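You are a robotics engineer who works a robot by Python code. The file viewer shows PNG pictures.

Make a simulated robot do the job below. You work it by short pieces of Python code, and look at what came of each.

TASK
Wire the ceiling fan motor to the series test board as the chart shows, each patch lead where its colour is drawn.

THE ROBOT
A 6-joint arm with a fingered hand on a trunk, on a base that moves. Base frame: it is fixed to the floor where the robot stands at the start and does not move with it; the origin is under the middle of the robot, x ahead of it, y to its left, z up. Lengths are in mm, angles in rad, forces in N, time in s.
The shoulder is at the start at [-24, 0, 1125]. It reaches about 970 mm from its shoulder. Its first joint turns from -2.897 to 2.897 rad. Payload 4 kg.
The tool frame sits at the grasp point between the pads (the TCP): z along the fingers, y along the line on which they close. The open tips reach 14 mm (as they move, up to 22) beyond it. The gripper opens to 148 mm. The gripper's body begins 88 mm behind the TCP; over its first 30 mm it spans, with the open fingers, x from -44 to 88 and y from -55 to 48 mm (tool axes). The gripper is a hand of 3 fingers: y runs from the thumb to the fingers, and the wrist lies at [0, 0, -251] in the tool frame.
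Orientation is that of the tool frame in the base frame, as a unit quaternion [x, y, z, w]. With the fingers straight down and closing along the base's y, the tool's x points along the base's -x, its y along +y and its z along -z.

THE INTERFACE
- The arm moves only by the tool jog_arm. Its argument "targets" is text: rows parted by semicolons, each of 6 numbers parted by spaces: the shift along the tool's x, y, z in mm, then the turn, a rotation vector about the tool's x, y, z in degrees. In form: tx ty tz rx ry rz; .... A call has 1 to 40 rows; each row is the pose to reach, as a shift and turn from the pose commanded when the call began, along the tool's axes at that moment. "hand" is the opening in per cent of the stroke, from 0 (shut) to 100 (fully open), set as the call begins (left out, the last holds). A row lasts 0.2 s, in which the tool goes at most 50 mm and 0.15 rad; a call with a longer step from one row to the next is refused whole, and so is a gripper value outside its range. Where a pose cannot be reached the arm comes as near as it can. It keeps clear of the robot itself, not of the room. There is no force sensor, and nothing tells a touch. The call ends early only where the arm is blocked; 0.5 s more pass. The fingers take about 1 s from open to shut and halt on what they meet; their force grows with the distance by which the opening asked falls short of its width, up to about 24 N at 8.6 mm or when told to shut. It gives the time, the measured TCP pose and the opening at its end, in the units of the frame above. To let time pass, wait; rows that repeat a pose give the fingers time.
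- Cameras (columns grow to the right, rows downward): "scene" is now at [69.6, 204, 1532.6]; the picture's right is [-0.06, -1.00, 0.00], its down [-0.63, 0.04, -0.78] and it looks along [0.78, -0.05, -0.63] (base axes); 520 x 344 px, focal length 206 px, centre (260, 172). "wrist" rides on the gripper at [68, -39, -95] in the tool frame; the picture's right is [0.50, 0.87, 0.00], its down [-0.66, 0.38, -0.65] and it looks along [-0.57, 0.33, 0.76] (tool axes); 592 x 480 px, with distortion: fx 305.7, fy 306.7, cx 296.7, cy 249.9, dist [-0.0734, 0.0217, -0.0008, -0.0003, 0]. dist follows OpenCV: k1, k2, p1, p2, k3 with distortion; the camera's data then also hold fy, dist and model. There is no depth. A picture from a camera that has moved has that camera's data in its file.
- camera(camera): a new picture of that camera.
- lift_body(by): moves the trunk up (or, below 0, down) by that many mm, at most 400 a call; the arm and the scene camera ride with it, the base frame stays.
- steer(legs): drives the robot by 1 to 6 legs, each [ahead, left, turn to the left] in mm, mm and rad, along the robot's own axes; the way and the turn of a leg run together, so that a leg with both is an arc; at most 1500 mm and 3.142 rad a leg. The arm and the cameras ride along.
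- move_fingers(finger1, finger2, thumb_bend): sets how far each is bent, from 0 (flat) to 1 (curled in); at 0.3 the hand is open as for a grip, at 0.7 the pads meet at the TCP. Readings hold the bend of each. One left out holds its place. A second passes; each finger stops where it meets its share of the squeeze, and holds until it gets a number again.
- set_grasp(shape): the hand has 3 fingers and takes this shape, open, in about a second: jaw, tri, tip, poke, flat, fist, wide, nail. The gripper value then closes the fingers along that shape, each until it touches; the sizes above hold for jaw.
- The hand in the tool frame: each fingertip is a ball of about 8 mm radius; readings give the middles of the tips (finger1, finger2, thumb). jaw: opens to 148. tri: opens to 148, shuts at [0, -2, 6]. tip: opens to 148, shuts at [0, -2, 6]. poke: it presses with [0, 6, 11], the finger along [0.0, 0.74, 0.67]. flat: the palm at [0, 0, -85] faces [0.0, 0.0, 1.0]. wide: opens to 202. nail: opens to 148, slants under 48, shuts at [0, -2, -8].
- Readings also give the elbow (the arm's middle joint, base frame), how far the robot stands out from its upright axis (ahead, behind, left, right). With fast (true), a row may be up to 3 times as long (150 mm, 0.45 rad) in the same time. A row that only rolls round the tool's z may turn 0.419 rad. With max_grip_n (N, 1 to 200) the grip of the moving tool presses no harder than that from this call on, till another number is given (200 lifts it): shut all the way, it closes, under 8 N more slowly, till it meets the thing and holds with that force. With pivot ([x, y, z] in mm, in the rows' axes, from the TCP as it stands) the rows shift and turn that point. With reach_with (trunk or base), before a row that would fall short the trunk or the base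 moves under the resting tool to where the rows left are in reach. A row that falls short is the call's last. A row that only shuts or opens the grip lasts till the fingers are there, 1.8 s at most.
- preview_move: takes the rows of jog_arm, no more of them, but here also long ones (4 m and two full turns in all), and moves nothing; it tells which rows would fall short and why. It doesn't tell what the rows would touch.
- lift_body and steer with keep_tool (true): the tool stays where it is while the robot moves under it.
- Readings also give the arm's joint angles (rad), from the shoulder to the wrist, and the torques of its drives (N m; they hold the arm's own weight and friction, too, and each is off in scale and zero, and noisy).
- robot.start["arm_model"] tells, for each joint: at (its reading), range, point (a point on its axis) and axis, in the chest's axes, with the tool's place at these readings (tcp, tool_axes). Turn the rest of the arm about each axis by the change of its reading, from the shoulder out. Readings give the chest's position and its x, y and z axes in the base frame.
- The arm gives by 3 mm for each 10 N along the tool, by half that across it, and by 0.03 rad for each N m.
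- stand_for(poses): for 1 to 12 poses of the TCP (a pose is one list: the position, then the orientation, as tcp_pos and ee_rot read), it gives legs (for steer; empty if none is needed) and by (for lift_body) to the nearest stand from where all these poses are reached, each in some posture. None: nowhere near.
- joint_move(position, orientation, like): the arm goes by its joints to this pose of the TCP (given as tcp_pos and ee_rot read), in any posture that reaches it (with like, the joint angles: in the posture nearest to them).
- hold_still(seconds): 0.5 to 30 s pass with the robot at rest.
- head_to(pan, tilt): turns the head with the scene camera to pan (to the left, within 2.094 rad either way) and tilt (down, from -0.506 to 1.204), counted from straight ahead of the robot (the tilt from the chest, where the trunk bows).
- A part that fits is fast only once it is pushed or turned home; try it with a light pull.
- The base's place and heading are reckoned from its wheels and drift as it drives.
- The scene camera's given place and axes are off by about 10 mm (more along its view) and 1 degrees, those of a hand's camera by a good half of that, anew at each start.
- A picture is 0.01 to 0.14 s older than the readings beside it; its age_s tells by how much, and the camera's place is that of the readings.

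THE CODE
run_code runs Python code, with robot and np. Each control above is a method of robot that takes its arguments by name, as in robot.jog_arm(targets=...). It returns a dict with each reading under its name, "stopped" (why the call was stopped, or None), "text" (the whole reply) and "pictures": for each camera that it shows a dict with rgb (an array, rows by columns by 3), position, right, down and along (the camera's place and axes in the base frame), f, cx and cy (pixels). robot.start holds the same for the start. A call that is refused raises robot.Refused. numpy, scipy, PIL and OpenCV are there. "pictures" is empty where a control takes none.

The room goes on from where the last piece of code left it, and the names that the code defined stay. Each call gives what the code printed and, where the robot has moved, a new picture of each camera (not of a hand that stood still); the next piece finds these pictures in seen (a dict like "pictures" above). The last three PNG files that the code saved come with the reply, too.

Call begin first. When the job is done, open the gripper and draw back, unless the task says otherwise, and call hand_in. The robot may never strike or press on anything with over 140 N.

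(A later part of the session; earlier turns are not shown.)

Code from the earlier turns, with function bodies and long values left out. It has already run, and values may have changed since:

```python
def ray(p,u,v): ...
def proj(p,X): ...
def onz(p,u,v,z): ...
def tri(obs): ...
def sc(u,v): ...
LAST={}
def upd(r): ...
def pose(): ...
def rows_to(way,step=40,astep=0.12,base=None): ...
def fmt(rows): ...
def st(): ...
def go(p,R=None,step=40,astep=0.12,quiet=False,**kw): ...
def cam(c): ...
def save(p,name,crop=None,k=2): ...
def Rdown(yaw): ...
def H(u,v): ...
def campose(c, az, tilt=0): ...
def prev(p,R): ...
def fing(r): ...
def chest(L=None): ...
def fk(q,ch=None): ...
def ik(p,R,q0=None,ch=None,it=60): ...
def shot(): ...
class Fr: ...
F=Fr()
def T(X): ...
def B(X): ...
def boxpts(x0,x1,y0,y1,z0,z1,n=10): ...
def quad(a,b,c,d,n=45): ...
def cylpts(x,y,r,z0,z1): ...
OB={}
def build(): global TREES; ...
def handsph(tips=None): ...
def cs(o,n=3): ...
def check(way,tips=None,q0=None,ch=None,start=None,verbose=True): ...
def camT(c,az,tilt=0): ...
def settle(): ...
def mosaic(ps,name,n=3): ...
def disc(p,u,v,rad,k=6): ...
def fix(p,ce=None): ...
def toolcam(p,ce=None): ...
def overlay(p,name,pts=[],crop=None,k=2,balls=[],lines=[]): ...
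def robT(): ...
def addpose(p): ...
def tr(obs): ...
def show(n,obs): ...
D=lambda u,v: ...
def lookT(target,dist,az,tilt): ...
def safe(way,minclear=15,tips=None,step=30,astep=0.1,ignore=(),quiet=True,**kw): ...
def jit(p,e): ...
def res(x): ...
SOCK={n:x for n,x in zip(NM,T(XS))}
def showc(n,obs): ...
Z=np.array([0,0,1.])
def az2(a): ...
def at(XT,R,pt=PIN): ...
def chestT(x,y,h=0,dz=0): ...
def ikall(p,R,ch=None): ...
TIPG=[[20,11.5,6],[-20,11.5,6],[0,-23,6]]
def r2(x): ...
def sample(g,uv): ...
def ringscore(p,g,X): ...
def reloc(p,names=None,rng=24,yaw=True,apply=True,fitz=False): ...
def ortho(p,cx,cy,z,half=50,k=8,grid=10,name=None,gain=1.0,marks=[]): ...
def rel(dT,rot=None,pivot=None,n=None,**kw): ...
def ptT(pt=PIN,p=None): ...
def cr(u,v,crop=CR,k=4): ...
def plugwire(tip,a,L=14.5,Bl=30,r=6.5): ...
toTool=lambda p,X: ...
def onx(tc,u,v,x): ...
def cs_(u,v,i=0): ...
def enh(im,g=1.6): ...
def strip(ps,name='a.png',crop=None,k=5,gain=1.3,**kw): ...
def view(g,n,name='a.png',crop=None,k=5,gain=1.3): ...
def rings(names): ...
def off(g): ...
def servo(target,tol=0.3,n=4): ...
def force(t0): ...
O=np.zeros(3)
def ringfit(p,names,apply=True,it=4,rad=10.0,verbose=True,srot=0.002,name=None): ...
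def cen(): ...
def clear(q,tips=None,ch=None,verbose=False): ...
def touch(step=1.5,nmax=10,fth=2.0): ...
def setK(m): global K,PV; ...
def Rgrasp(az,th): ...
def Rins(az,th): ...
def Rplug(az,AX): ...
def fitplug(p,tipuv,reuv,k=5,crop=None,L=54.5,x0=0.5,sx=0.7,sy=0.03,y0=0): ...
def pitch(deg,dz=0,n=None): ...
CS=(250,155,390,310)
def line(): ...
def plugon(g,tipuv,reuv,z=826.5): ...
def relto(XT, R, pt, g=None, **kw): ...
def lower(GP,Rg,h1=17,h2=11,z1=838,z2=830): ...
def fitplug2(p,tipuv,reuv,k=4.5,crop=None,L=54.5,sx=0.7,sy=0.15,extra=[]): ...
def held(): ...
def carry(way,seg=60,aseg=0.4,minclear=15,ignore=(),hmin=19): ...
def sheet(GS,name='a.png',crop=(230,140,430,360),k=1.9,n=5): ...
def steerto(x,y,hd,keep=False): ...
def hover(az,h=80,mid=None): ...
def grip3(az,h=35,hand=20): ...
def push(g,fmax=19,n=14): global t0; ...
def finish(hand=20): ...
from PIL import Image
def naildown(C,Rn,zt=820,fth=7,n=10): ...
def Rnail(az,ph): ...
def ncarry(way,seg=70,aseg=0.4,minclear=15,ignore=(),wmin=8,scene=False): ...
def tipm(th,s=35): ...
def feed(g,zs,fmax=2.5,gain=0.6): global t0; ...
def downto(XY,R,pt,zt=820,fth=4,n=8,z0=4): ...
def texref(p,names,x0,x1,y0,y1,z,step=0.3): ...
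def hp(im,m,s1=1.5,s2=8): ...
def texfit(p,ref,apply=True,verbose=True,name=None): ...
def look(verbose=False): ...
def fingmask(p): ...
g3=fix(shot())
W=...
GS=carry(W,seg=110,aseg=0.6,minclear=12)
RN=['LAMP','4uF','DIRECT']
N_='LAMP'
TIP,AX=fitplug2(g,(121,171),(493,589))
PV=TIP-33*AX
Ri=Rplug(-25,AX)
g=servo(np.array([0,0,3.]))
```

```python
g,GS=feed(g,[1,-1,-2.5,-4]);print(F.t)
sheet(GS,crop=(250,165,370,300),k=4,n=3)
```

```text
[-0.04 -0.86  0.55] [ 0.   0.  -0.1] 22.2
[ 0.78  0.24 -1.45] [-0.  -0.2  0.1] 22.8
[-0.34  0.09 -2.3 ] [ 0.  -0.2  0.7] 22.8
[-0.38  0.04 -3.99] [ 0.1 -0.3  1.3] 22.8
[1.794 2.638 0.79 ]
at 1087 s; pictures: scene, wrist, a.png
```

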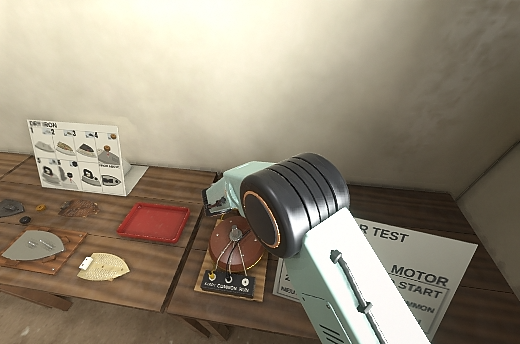

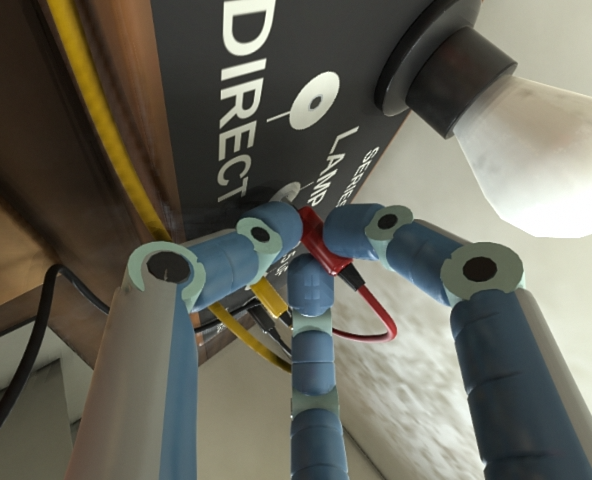

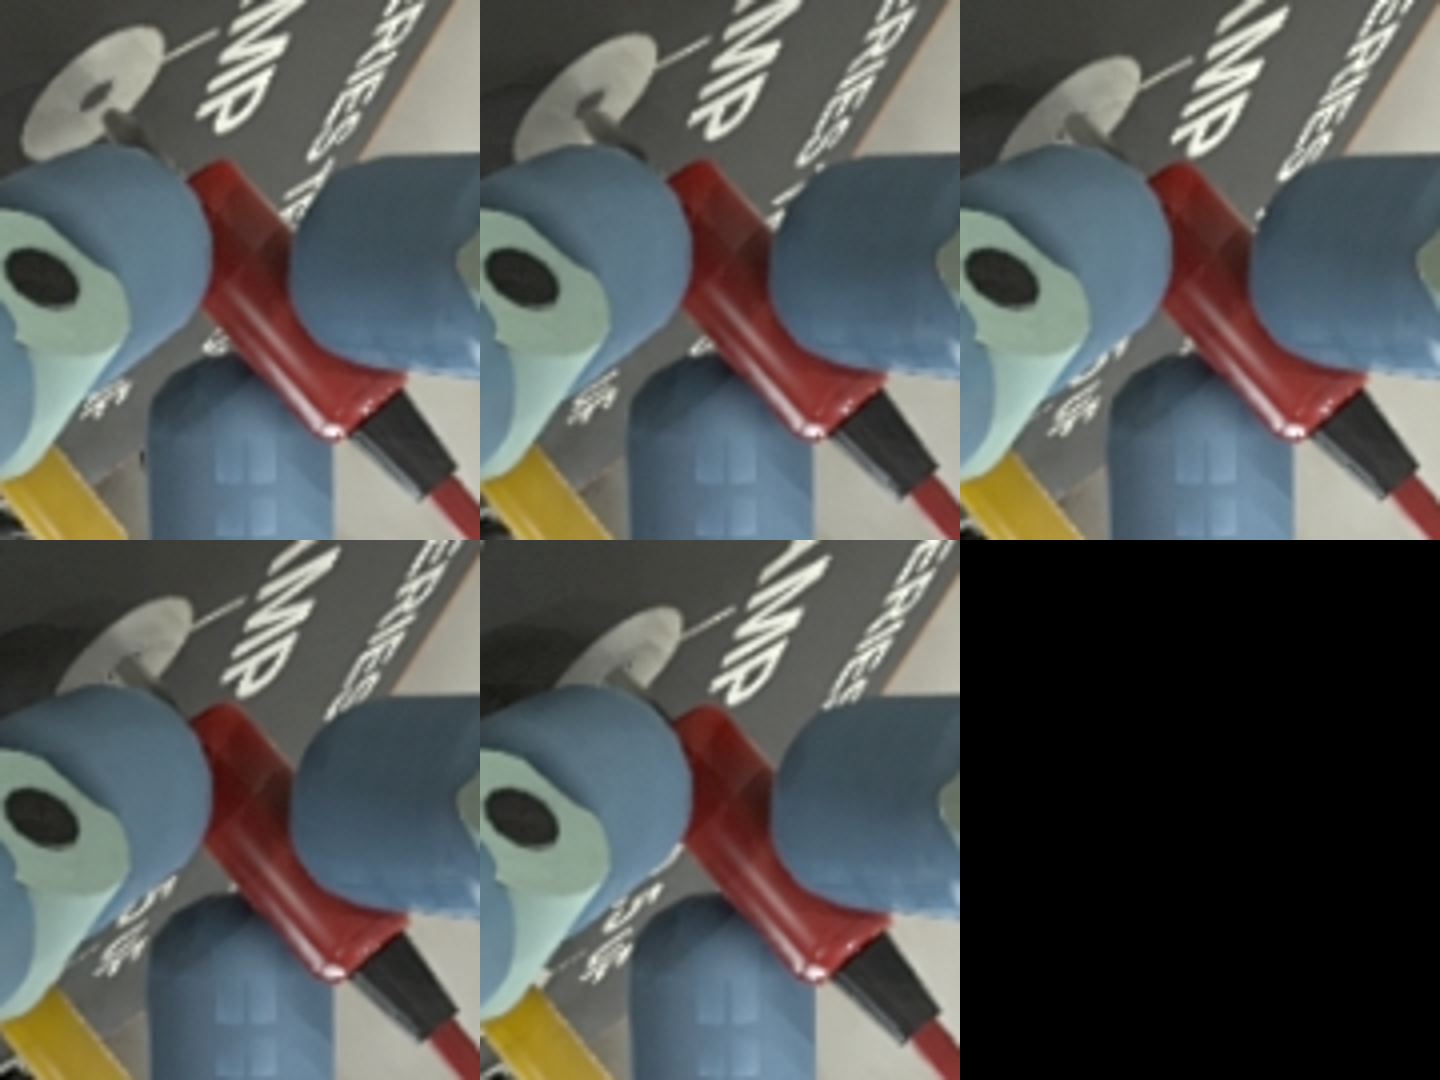

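```python
t0=np.array(LAST['joint torques']);GS=[g];e0=ptT(PV,g)-SOCK[N_];h0=held();print(e0)
rel([0,0,-1.5]);settle();g=look();print(off(g).round(1),force(t0),'%.1f'%held());GS.append(g)
for i in range(2):
    pitch(6,dz=-0.6);settle();g=look();e=ptT(PV,g)-SOCK[N_];print(e.round(1),force(t0),'%.1f'%held());GS.append(g)
    if held()<h0-1.5: break
    rel([-0.6*(e[0]-e0[0]*.5),-0.6*(e[1]-e0[1]*.5),-0.8]);settle();g=look();print((ptT(PV,g)-SOCK[N_]).round(1),force(t0),'%.1f'%held());GS.append(g)
    if held()<h0-1.5: break
line();sheet(GS[-6:],crop=(250,165,370,300),k=4,n=3);print(cs(clear(np.array(LAST['joint angles'])),4))
```

```text
[-0.289  0.064 29.009]
[-0.8 -0.  -5.7] [-0.   0.2  1.4] 23.0
[-0.3  0.  27. ] [-0.3 -0.4  0.4] 23.0
[-0.4  0.  26.7] [-0.2 -0.3  1.6] 23.0
[-1.5  1.1 25.6] [-0.9 -0.5  0.6] 22.8
[-1.   0.3 25.2] [-0.6 -0.3  1.8] 22.8
[779.  301.7 906.8] w 9.1 [[11.5, 4.8, 4.0], [-11.3, 5.2, 3.6], [-0.5, -15.6, 6.4]] [0.69, 0.69, 0.66] [-1.89, -21.21, 0.25, -5.28, -0.16, 0.04, 0.11]
fing-board:7 fing-bulb:14 fing-motor:26 hand-motor:56
at 1093 s; pictures: scene, wrist, a.png
```

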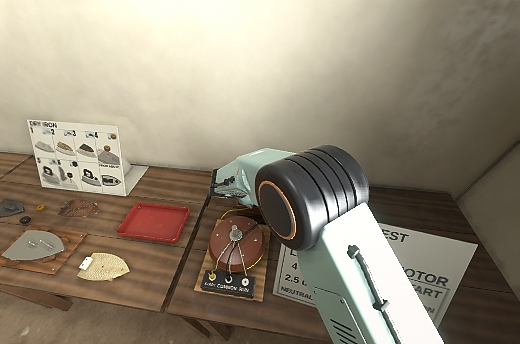

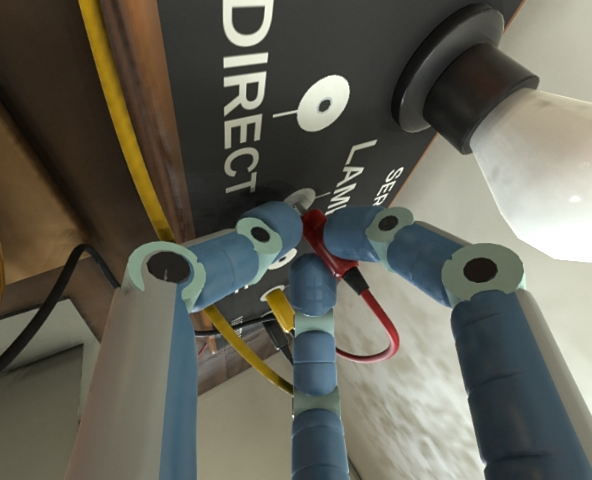

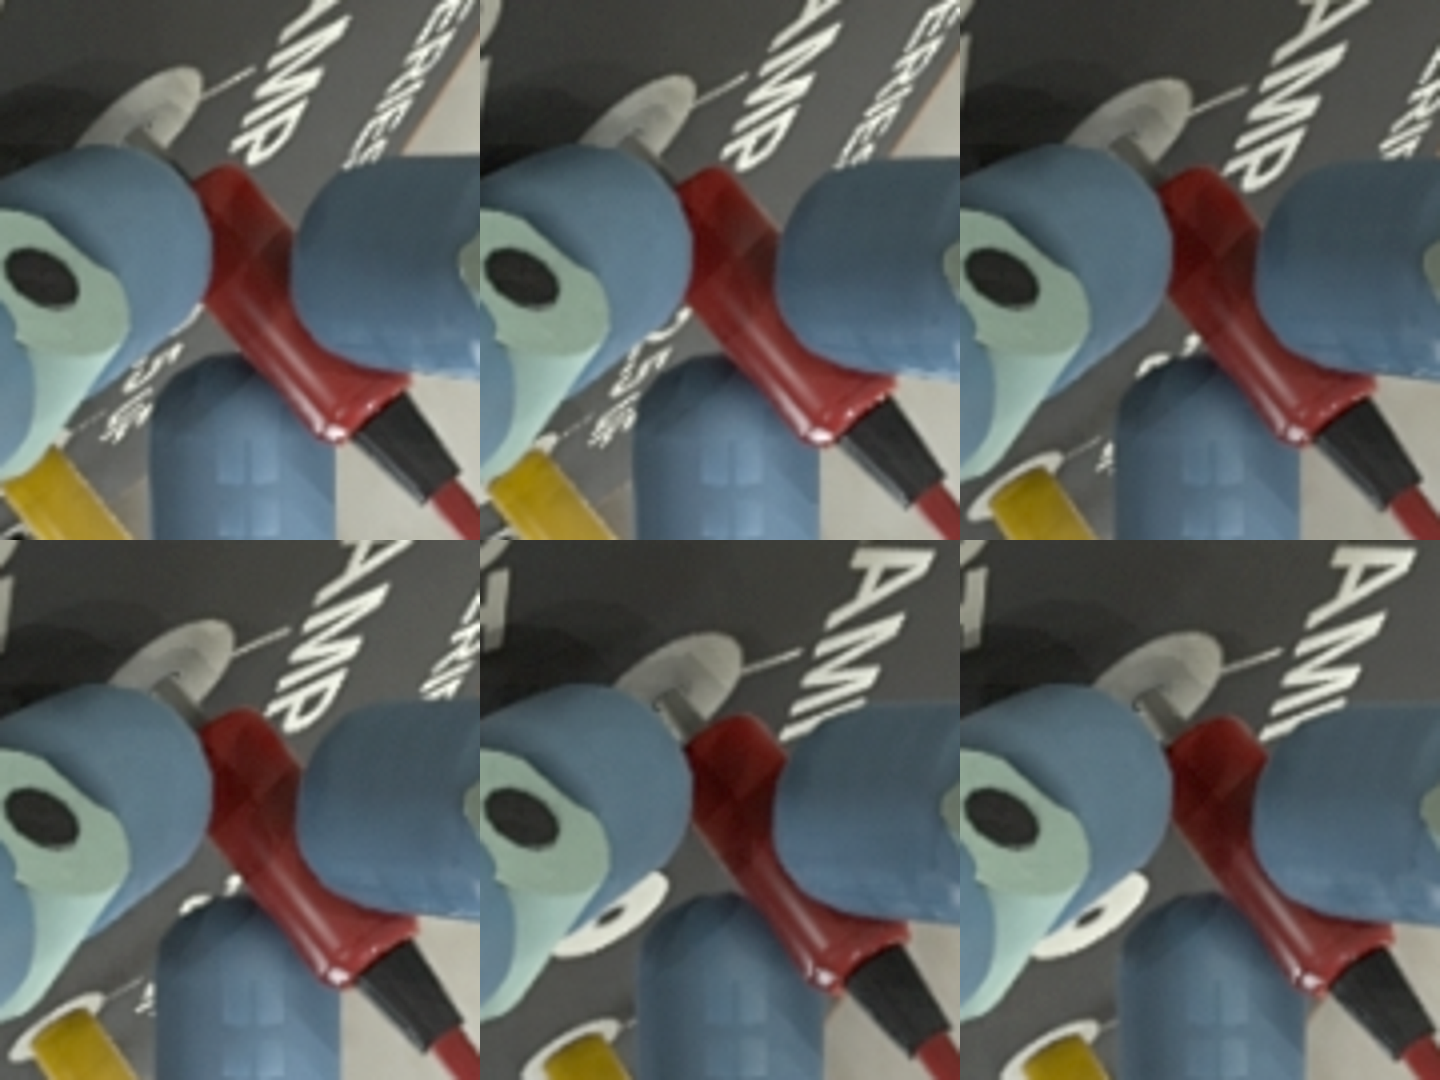

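```python
rel([0,0,1]);upd(robot.jog_arm(targets='0 0 0 0 0 0;0 0 0 0 0 0',hand=16));settle();g0=look();line()
h=az2(-25);rel(-22*h+[0,0,8],n=4);settle();g1=look();rel(-18*h+[0,0,30],n=4);settle();g2=look()
strip([g0,g1,g2],crop=(200,100,440,400),k=2.1,gain=1.2)
```

```text
[779.7 301.6 908.4] w 24.0 [[18.1, 9.9, 6.2], [-17.3, 11.2, 6.5], [0.2, -20.6, 5.6]] [0.63, 0.63, 0.64] [-1.97, -22.91, 0.26, -6.16, -0.43, 0.19, 0.11]
at 1099 s; pictures: scene, wrist, a.png
```

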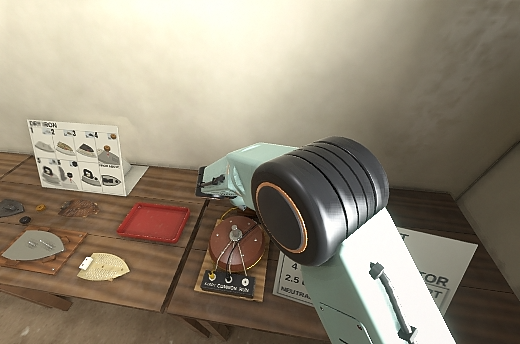

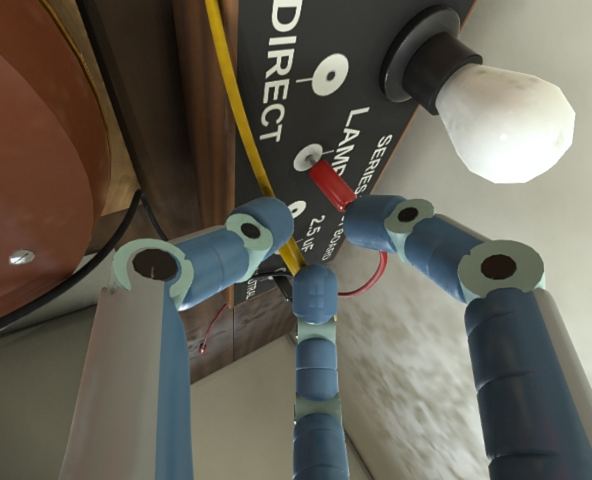

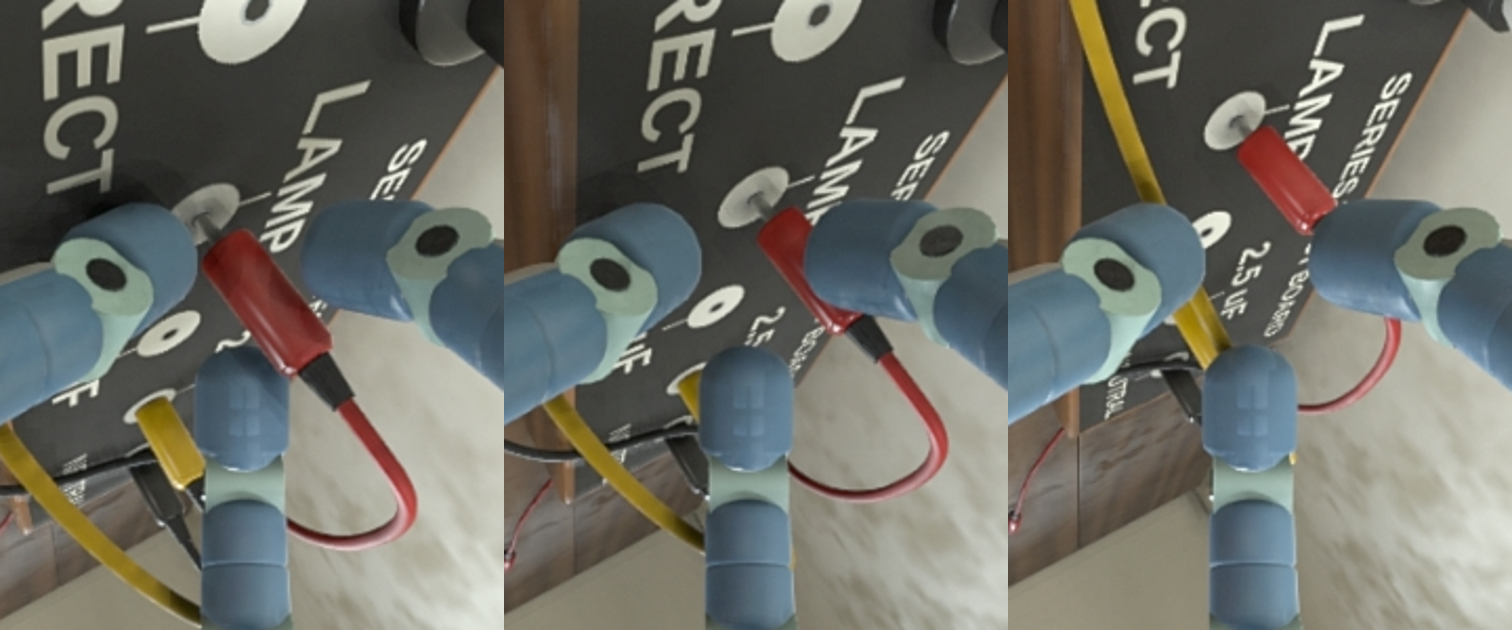

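```python
setK(0);Rv=Rins(36,0)
w=[at([735,318,1030],Rins(-20,30),O),at(SOCK[N_]+[-5,0,150],Rv,O),at(SOCK[N_]+[0,0,95],Rv,O)];check(w+[at(SOCK[N_]+[0,0,26],Rv,O)],tips=TIPG)
safe(w,minclear=12,step=20,hand=20);settle();g=look(True);print(ptT(O,g)-SOCK[N_]);save(g,'a.png')
```

```text
ikerr 0.0 q [-0.49  0.89  1.07 -0.07  1.07 -0.12] fing-board:12 hand-bulb:20 fing-bulb:25 hand-plugY:48
ringfit n 155 shift [-0.34  0.24  0.96] rot [ 0.02 -0.01 -0.03] med 0.17 px
[-0.255 -1.159 94.054]
at 1104 s; pictures: scene, wrist, a.png
```

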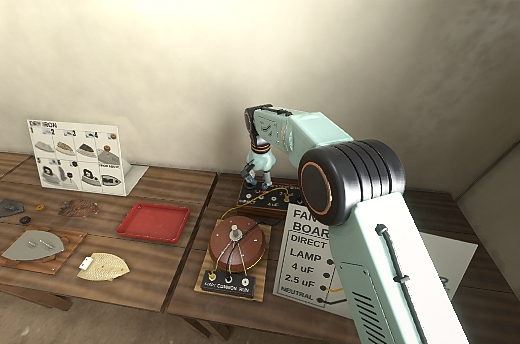

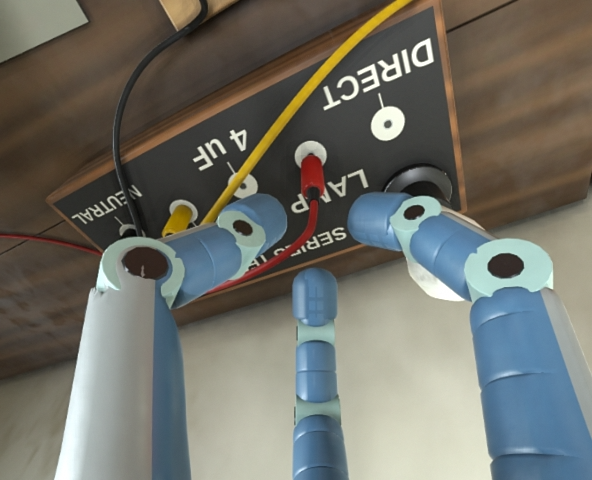

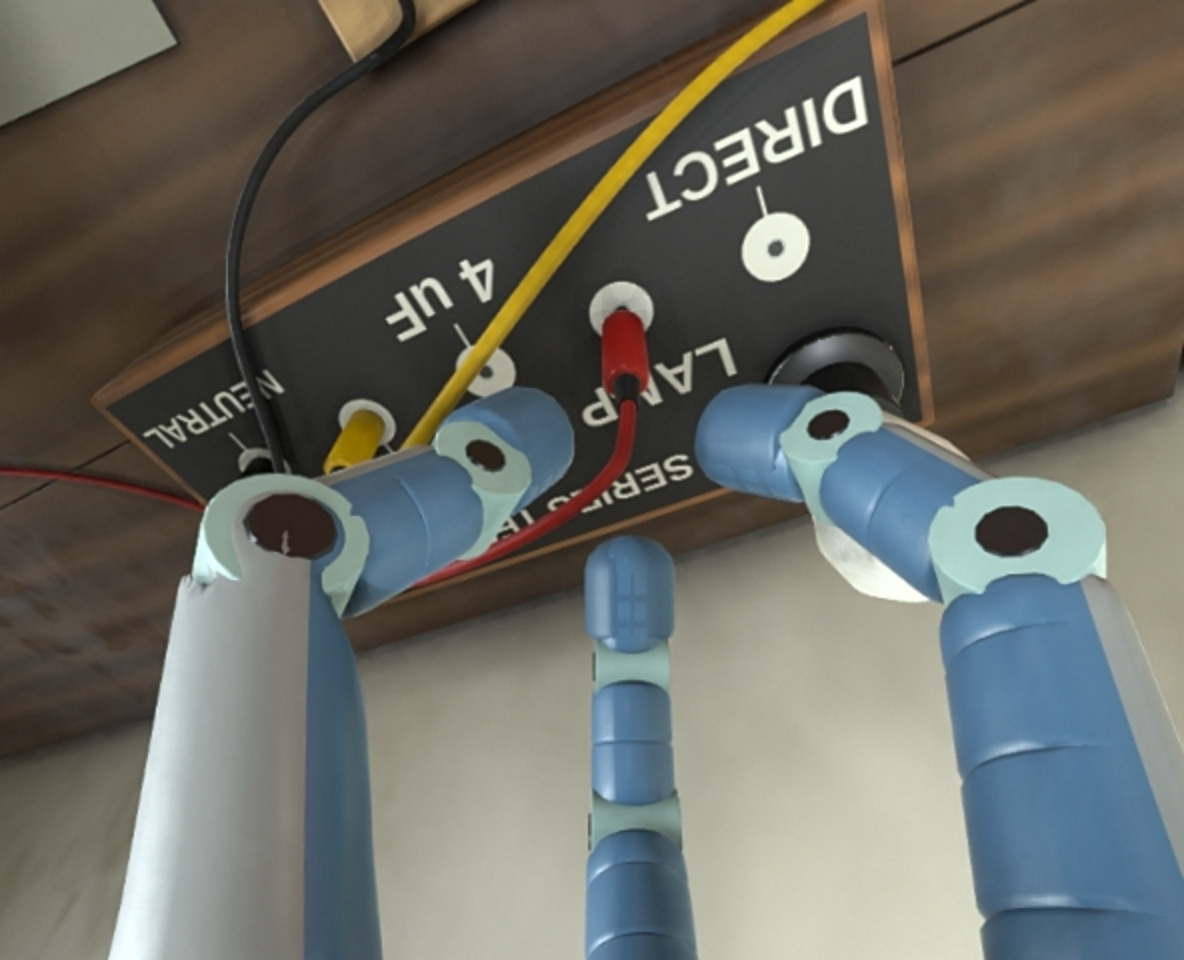

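```python
g=grip3(36,h=36);print(cs(clear(np.array(LAST['joint angles'])),4))
```

```text
[-0.018  0.291 37.135]
[784.3 304.3 906.9] w 6.8 [[7.3, 4.2, 4.7], [-10.0, 7.1, 6.2], [-0.9, -12.1, 6.5]] [0.69, 0.68, 0.67] [-1.68, -25.47, 0.25, -7.21, 0.04, 0.01, 0.09]
fing-board:25 fing-bulb:26 hand-bulb:29 hand-plugY:55
at 1109 s; pictures: scene, wrist, b.png
```

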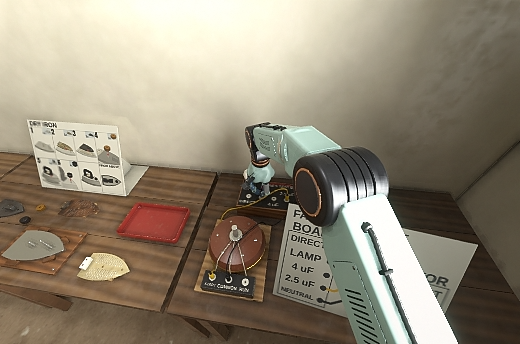

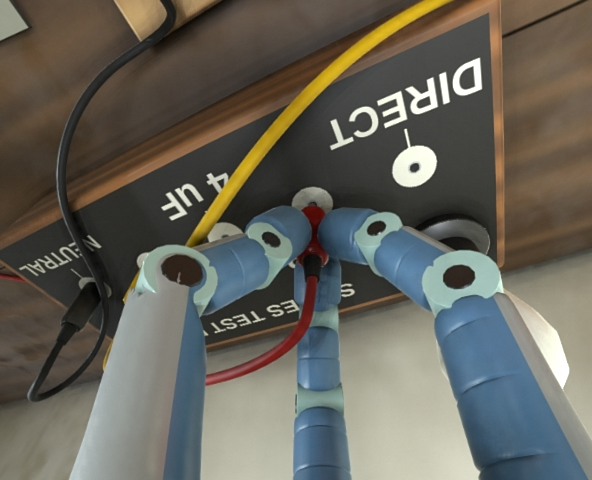

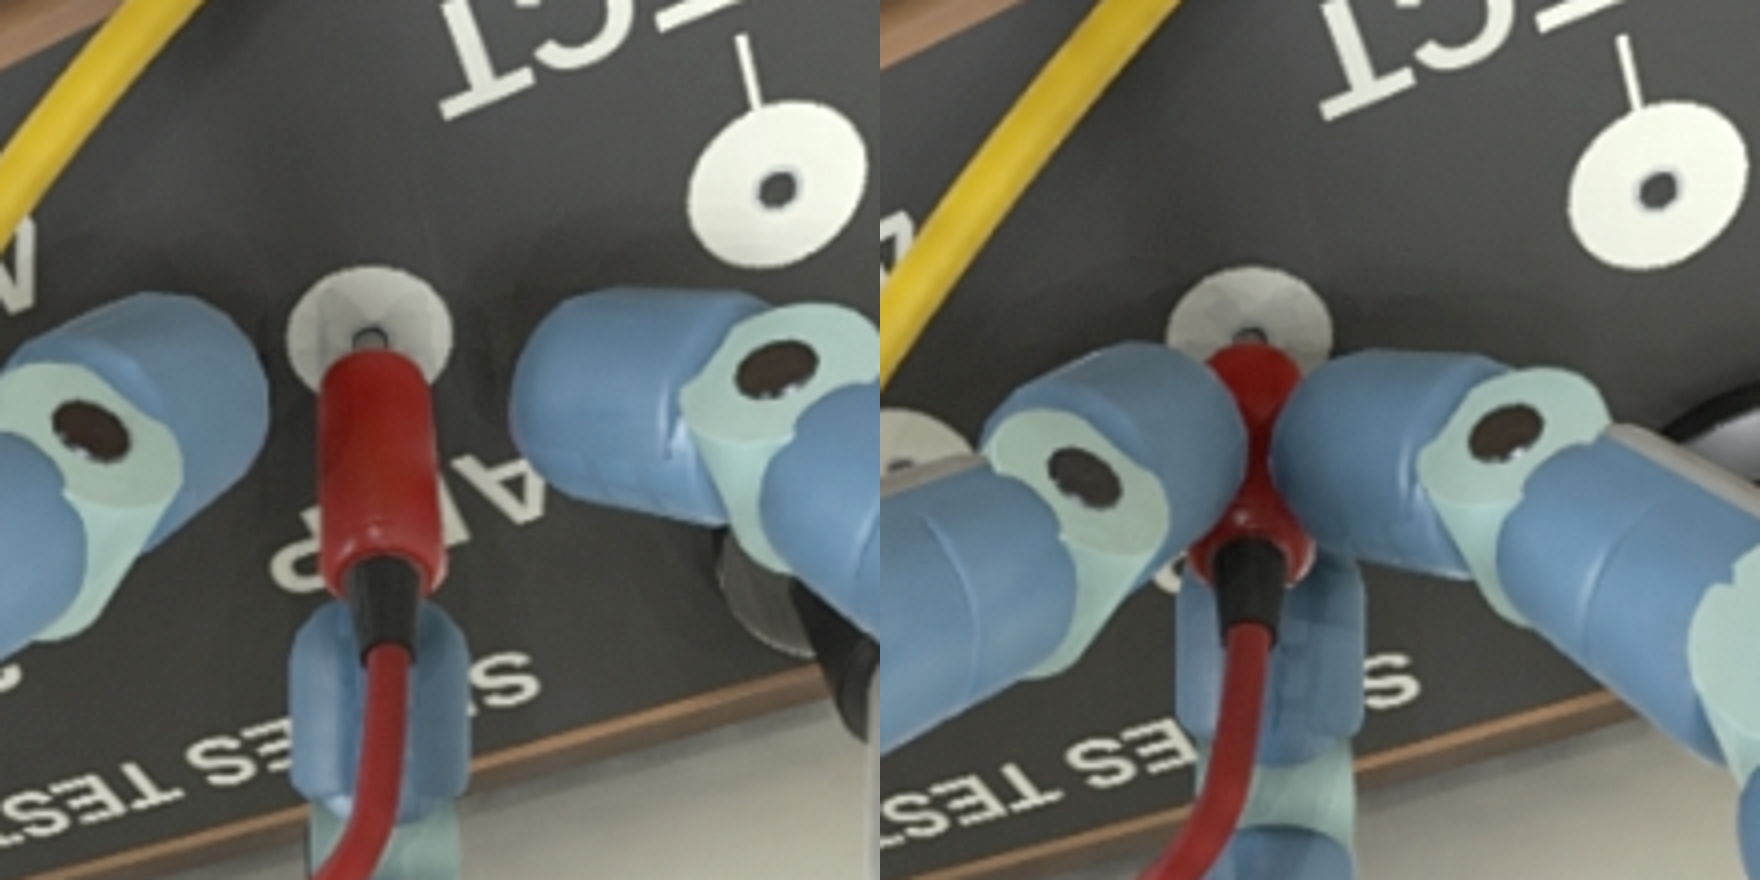

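```python
g=push(g)
```

```text
[ 0.321 -0.876 31.348]
[ 0.189 -1.007 30.489] [0.1 0.1 3.4]
[ 0.079 -0.846 28.497] [0.2 0.3 3.6]
[-0.063 -0.258 26.85 ] [0.2 0.5 6.4]
[-0.133 -0.154 26.017] [0.2 0.4 8.3]
[-0.09   0.028 25.082] [-0.   0.3 10.5]
[ 0.453  0.251 22.433] [-0.9  0.2  9.1]
[ 0.774  0.506 20.45 ] [-1.5  0.   9.7]
[ 0.148  0.855 19.951] [-0.4 -0.1 12.4]
[ 0.358  1.125 19.831] [-1.1 -0.  17.4]
[ 0.349  1.073 19.539] [-1.5  1.7 20.3]
at 1119 s; pictures: scene, wrist, a.png
```

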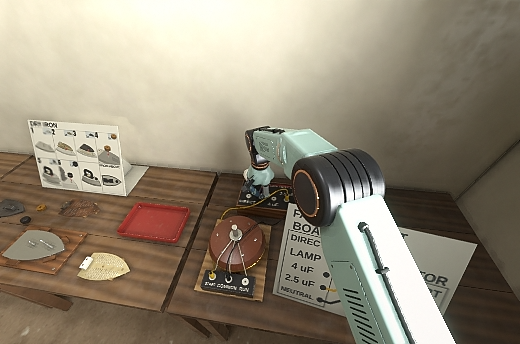

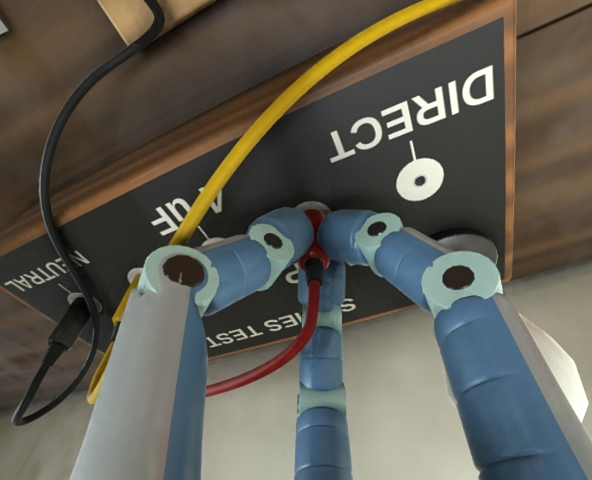

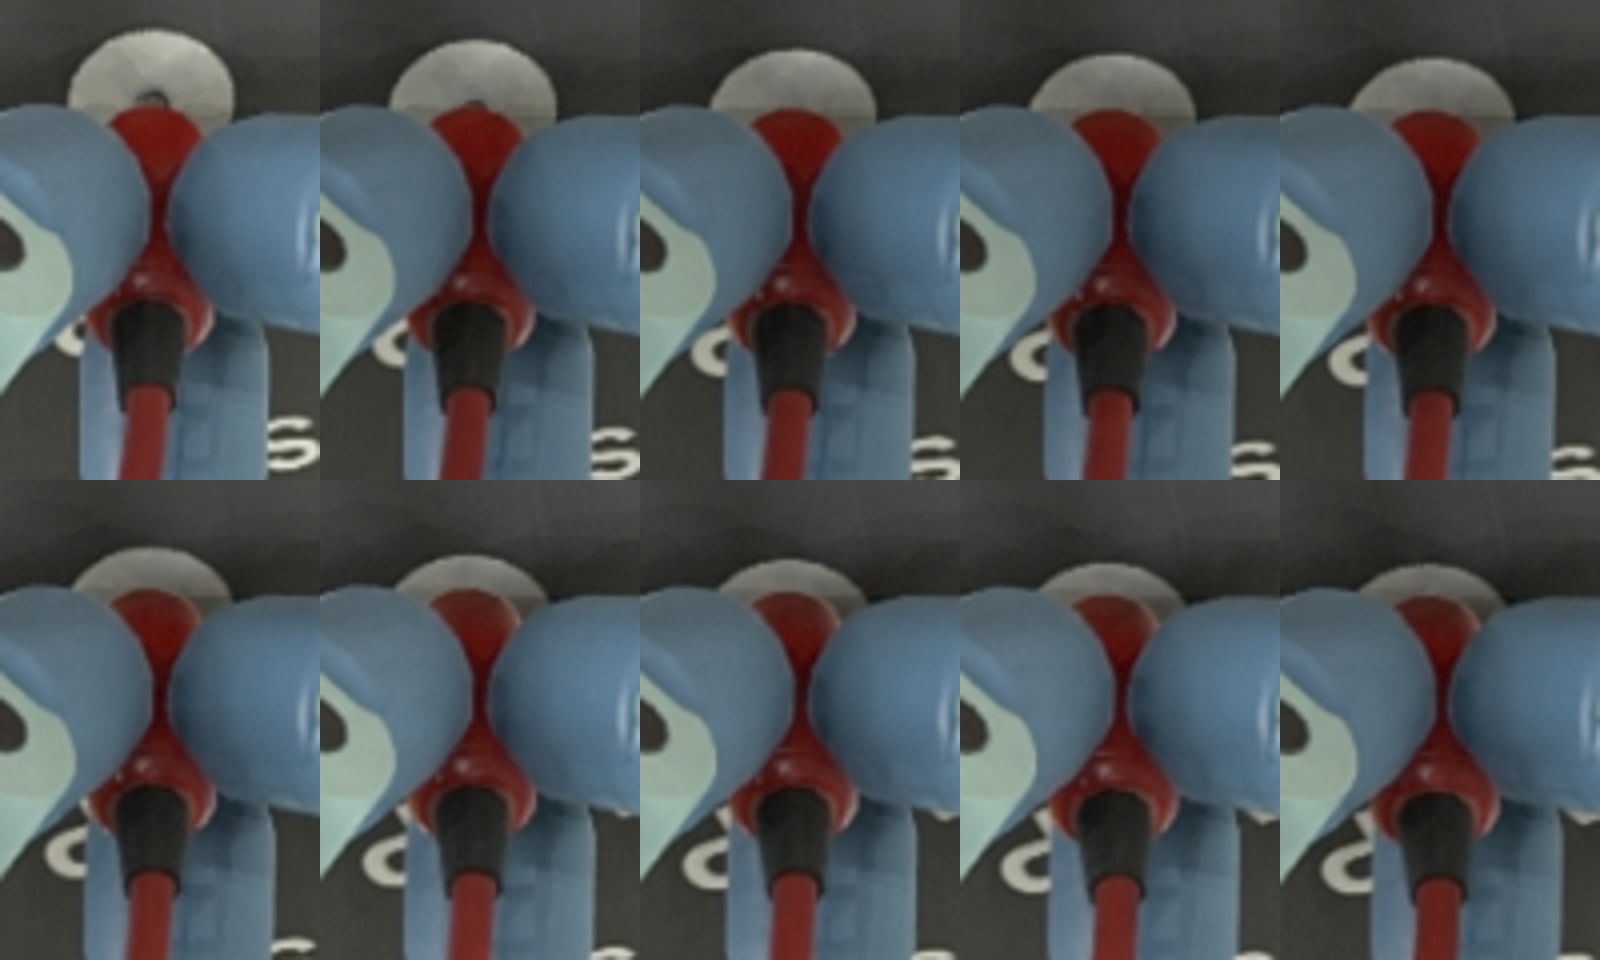

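```python
g=finish();rel([0,0,45]);settle();rel([0,0,90]);settle()
OB['plugL']=np.vstack([cylpts(780,300,7,882,930),cylpts(780,297,4,930,995)]);build()
w=[at([770,280,1090],Rins(20,0),O),at([770,0,1100],Rins(-30,0),O),at([780,-130,1060],Rins(-50,0),O)];check(w);safe(w,minclear=20);upd(robot.jog_arm(targets='0 0 0 0 0 0',hand=70));settle();g=fix(shot());save(g,'a.png');F.t[2]=0
ortho(g,740,-260,824,half=220,k=2.3,grid=20,name='c.png',gain=1.4)
```

```text
[ 0.354  1.073 19.548] [-0.8  2.1 17.6]
[ 0.286  1.034 19.801] [-0.6  2.1 13.8]
[ 0.264  0.967 20.063] [-0.3  2.3  7.9]
[ 0.242  0.918 20.292] [0.3 2.5 3.5]
[ 0.248  0.85  20.368] [0.7 2.7 0.8]
[ 0.08   0.864 22.58 ] [ 0.8  0.5 -7.7]
ikerr 0.0 q [0.22 0.54 1.25 0.03 1.22 0.63] fing-plugL:61 fing-bulb:83 fing-plugY:83 fing-plugN:105
at 1135 s; pictures: scene, wrist, b.png, a.png, c.png
```

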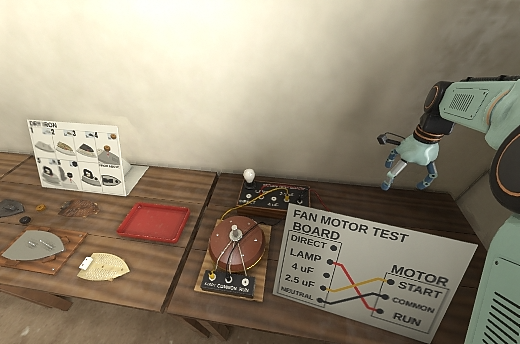

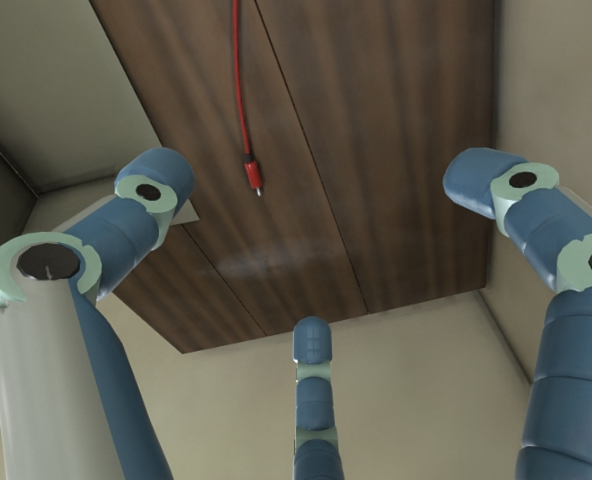

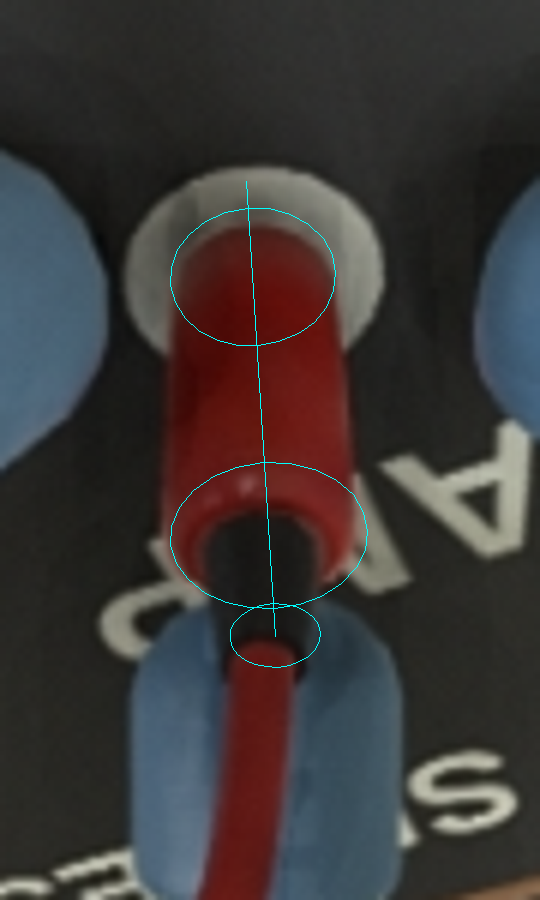

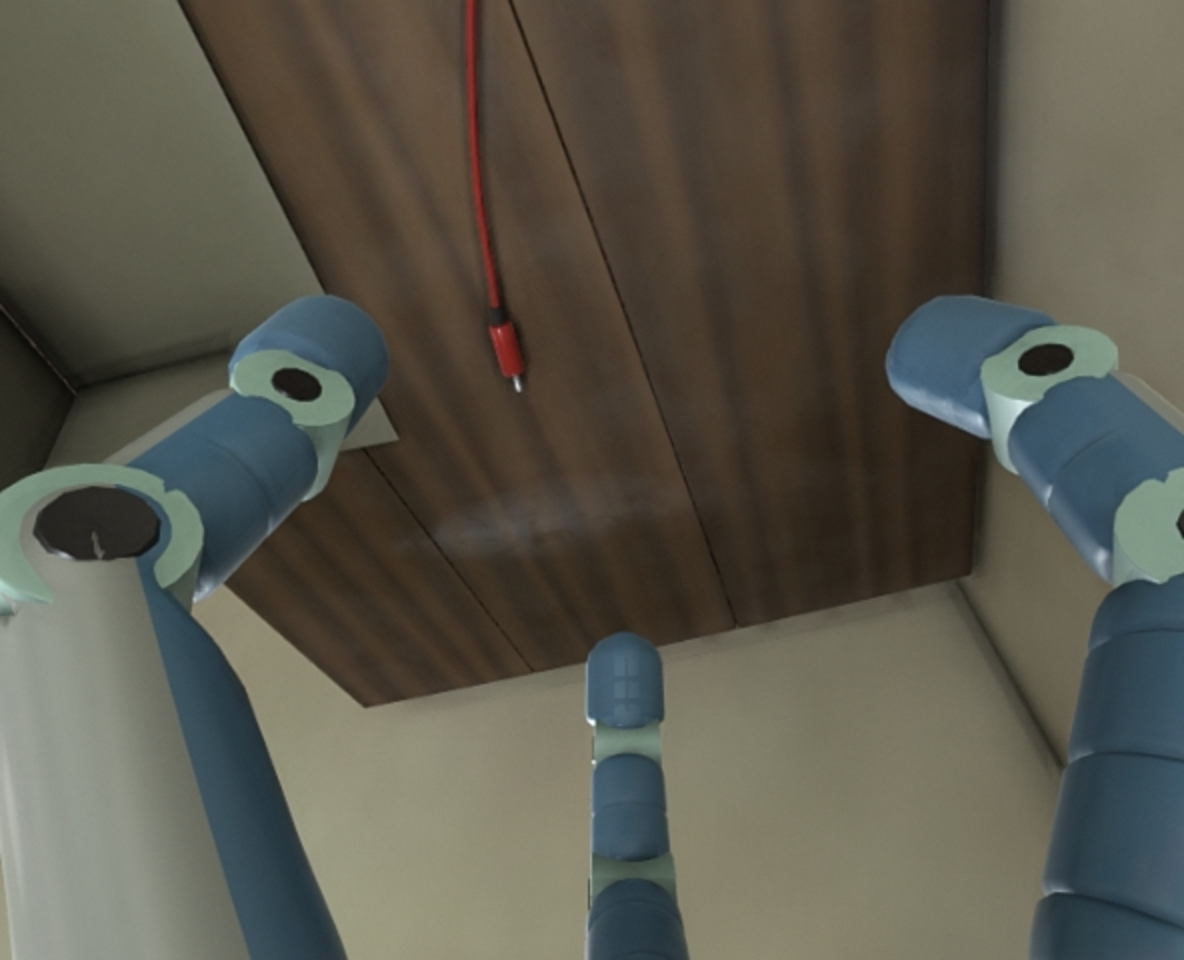

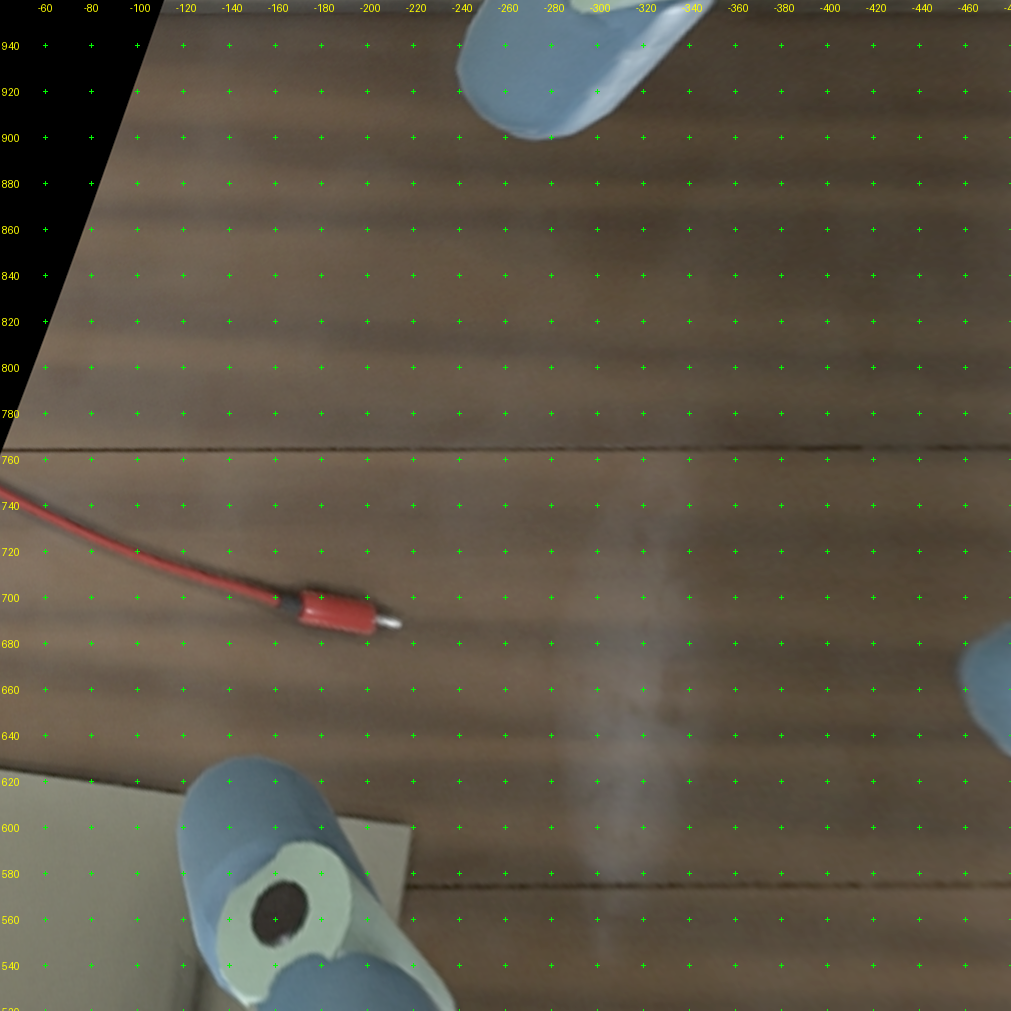

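```python
tpA,azA=plugon(g,H(519,391),H(495,308))
OBL=OB.pop('plugL');build();Rv=Rins(36,0)
upd(robot.jog_arm(targets='0 0 0 0 0 0',hand=20))
w=[at([770,0,1100],Rins(-30,0),O),at([770,280,1090],Rins(20,0),O),at(SOCK[N_]+[0,0,150],Rv,O),at(SOCK[N_]+[0,0,80],Rv,O)];safe(w,minclear=12);settle();g=look(True)
def seatview(g,name='b.png',k=6):
    return overlay(g,name,crop=(270,170,360,320),k=k,lines=plugwire(B(SOCK[N_]-[0,0,14.5]),-Z)[2:])
def release(hand=20):
    for i in range(8):
        f=force(t0)
        if f[2]<6: break
        rel([0,0,2])
    print('release at',force(t0));upd(robot.jog_arm(targets='0 0 0 0 0 0',hand=hand));settle();return look()
g=grip3(36,h=29);gpre=g
g=push(g,n=9);g=release();seatview(g)
```

```text
tip [ 689.189 -213.071  826.5  ] rear [ 698.855 -161.072  826.5  ] len 52.9 az -100.5
ringfit n 139 shift [0.05 0.66 1.53] rot [ 0.04 -0.01 -0.06] med 0.16 px
[-0.063  0.942 28.787]
[783.3 304.3 897.2] w 9.7 [[7.0, 5.1, 4.7], [-11.0, 7.0, 4.7], [-0.3, -12.4, 5.3]] [0.7, 0.68, 0.67] [-1.69, -26.55, 0.34, -8.04, 0.0, -0.07, 0.09]
[ 0.46  -0.32  23.116]
[ 0.745  0.222 22.792] [-0.2 -0.7  4.6]
[ 0.516  0.534 22.102] [-0.1 -1.8  8.7]
[ 0.489  0.665 21.498] [-0.5 -1.8 10.9]
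[ 0.233  0.173 20.177] [ 1.3 -0.5 13. ]
[ 0.328  0.354 20.524] [-0.7 -0.6 16.7]
[ 0.185  0.317 20.27 ] [ 1.1 -0.3 18.9]
[ 0.1    0.216 19.95 ] [ 1.3 -0.3 22.6]
release at [ 0.3 -0.2  4.3]
at 1158 s; pictures: scene, wrist, a.png, b.png
```

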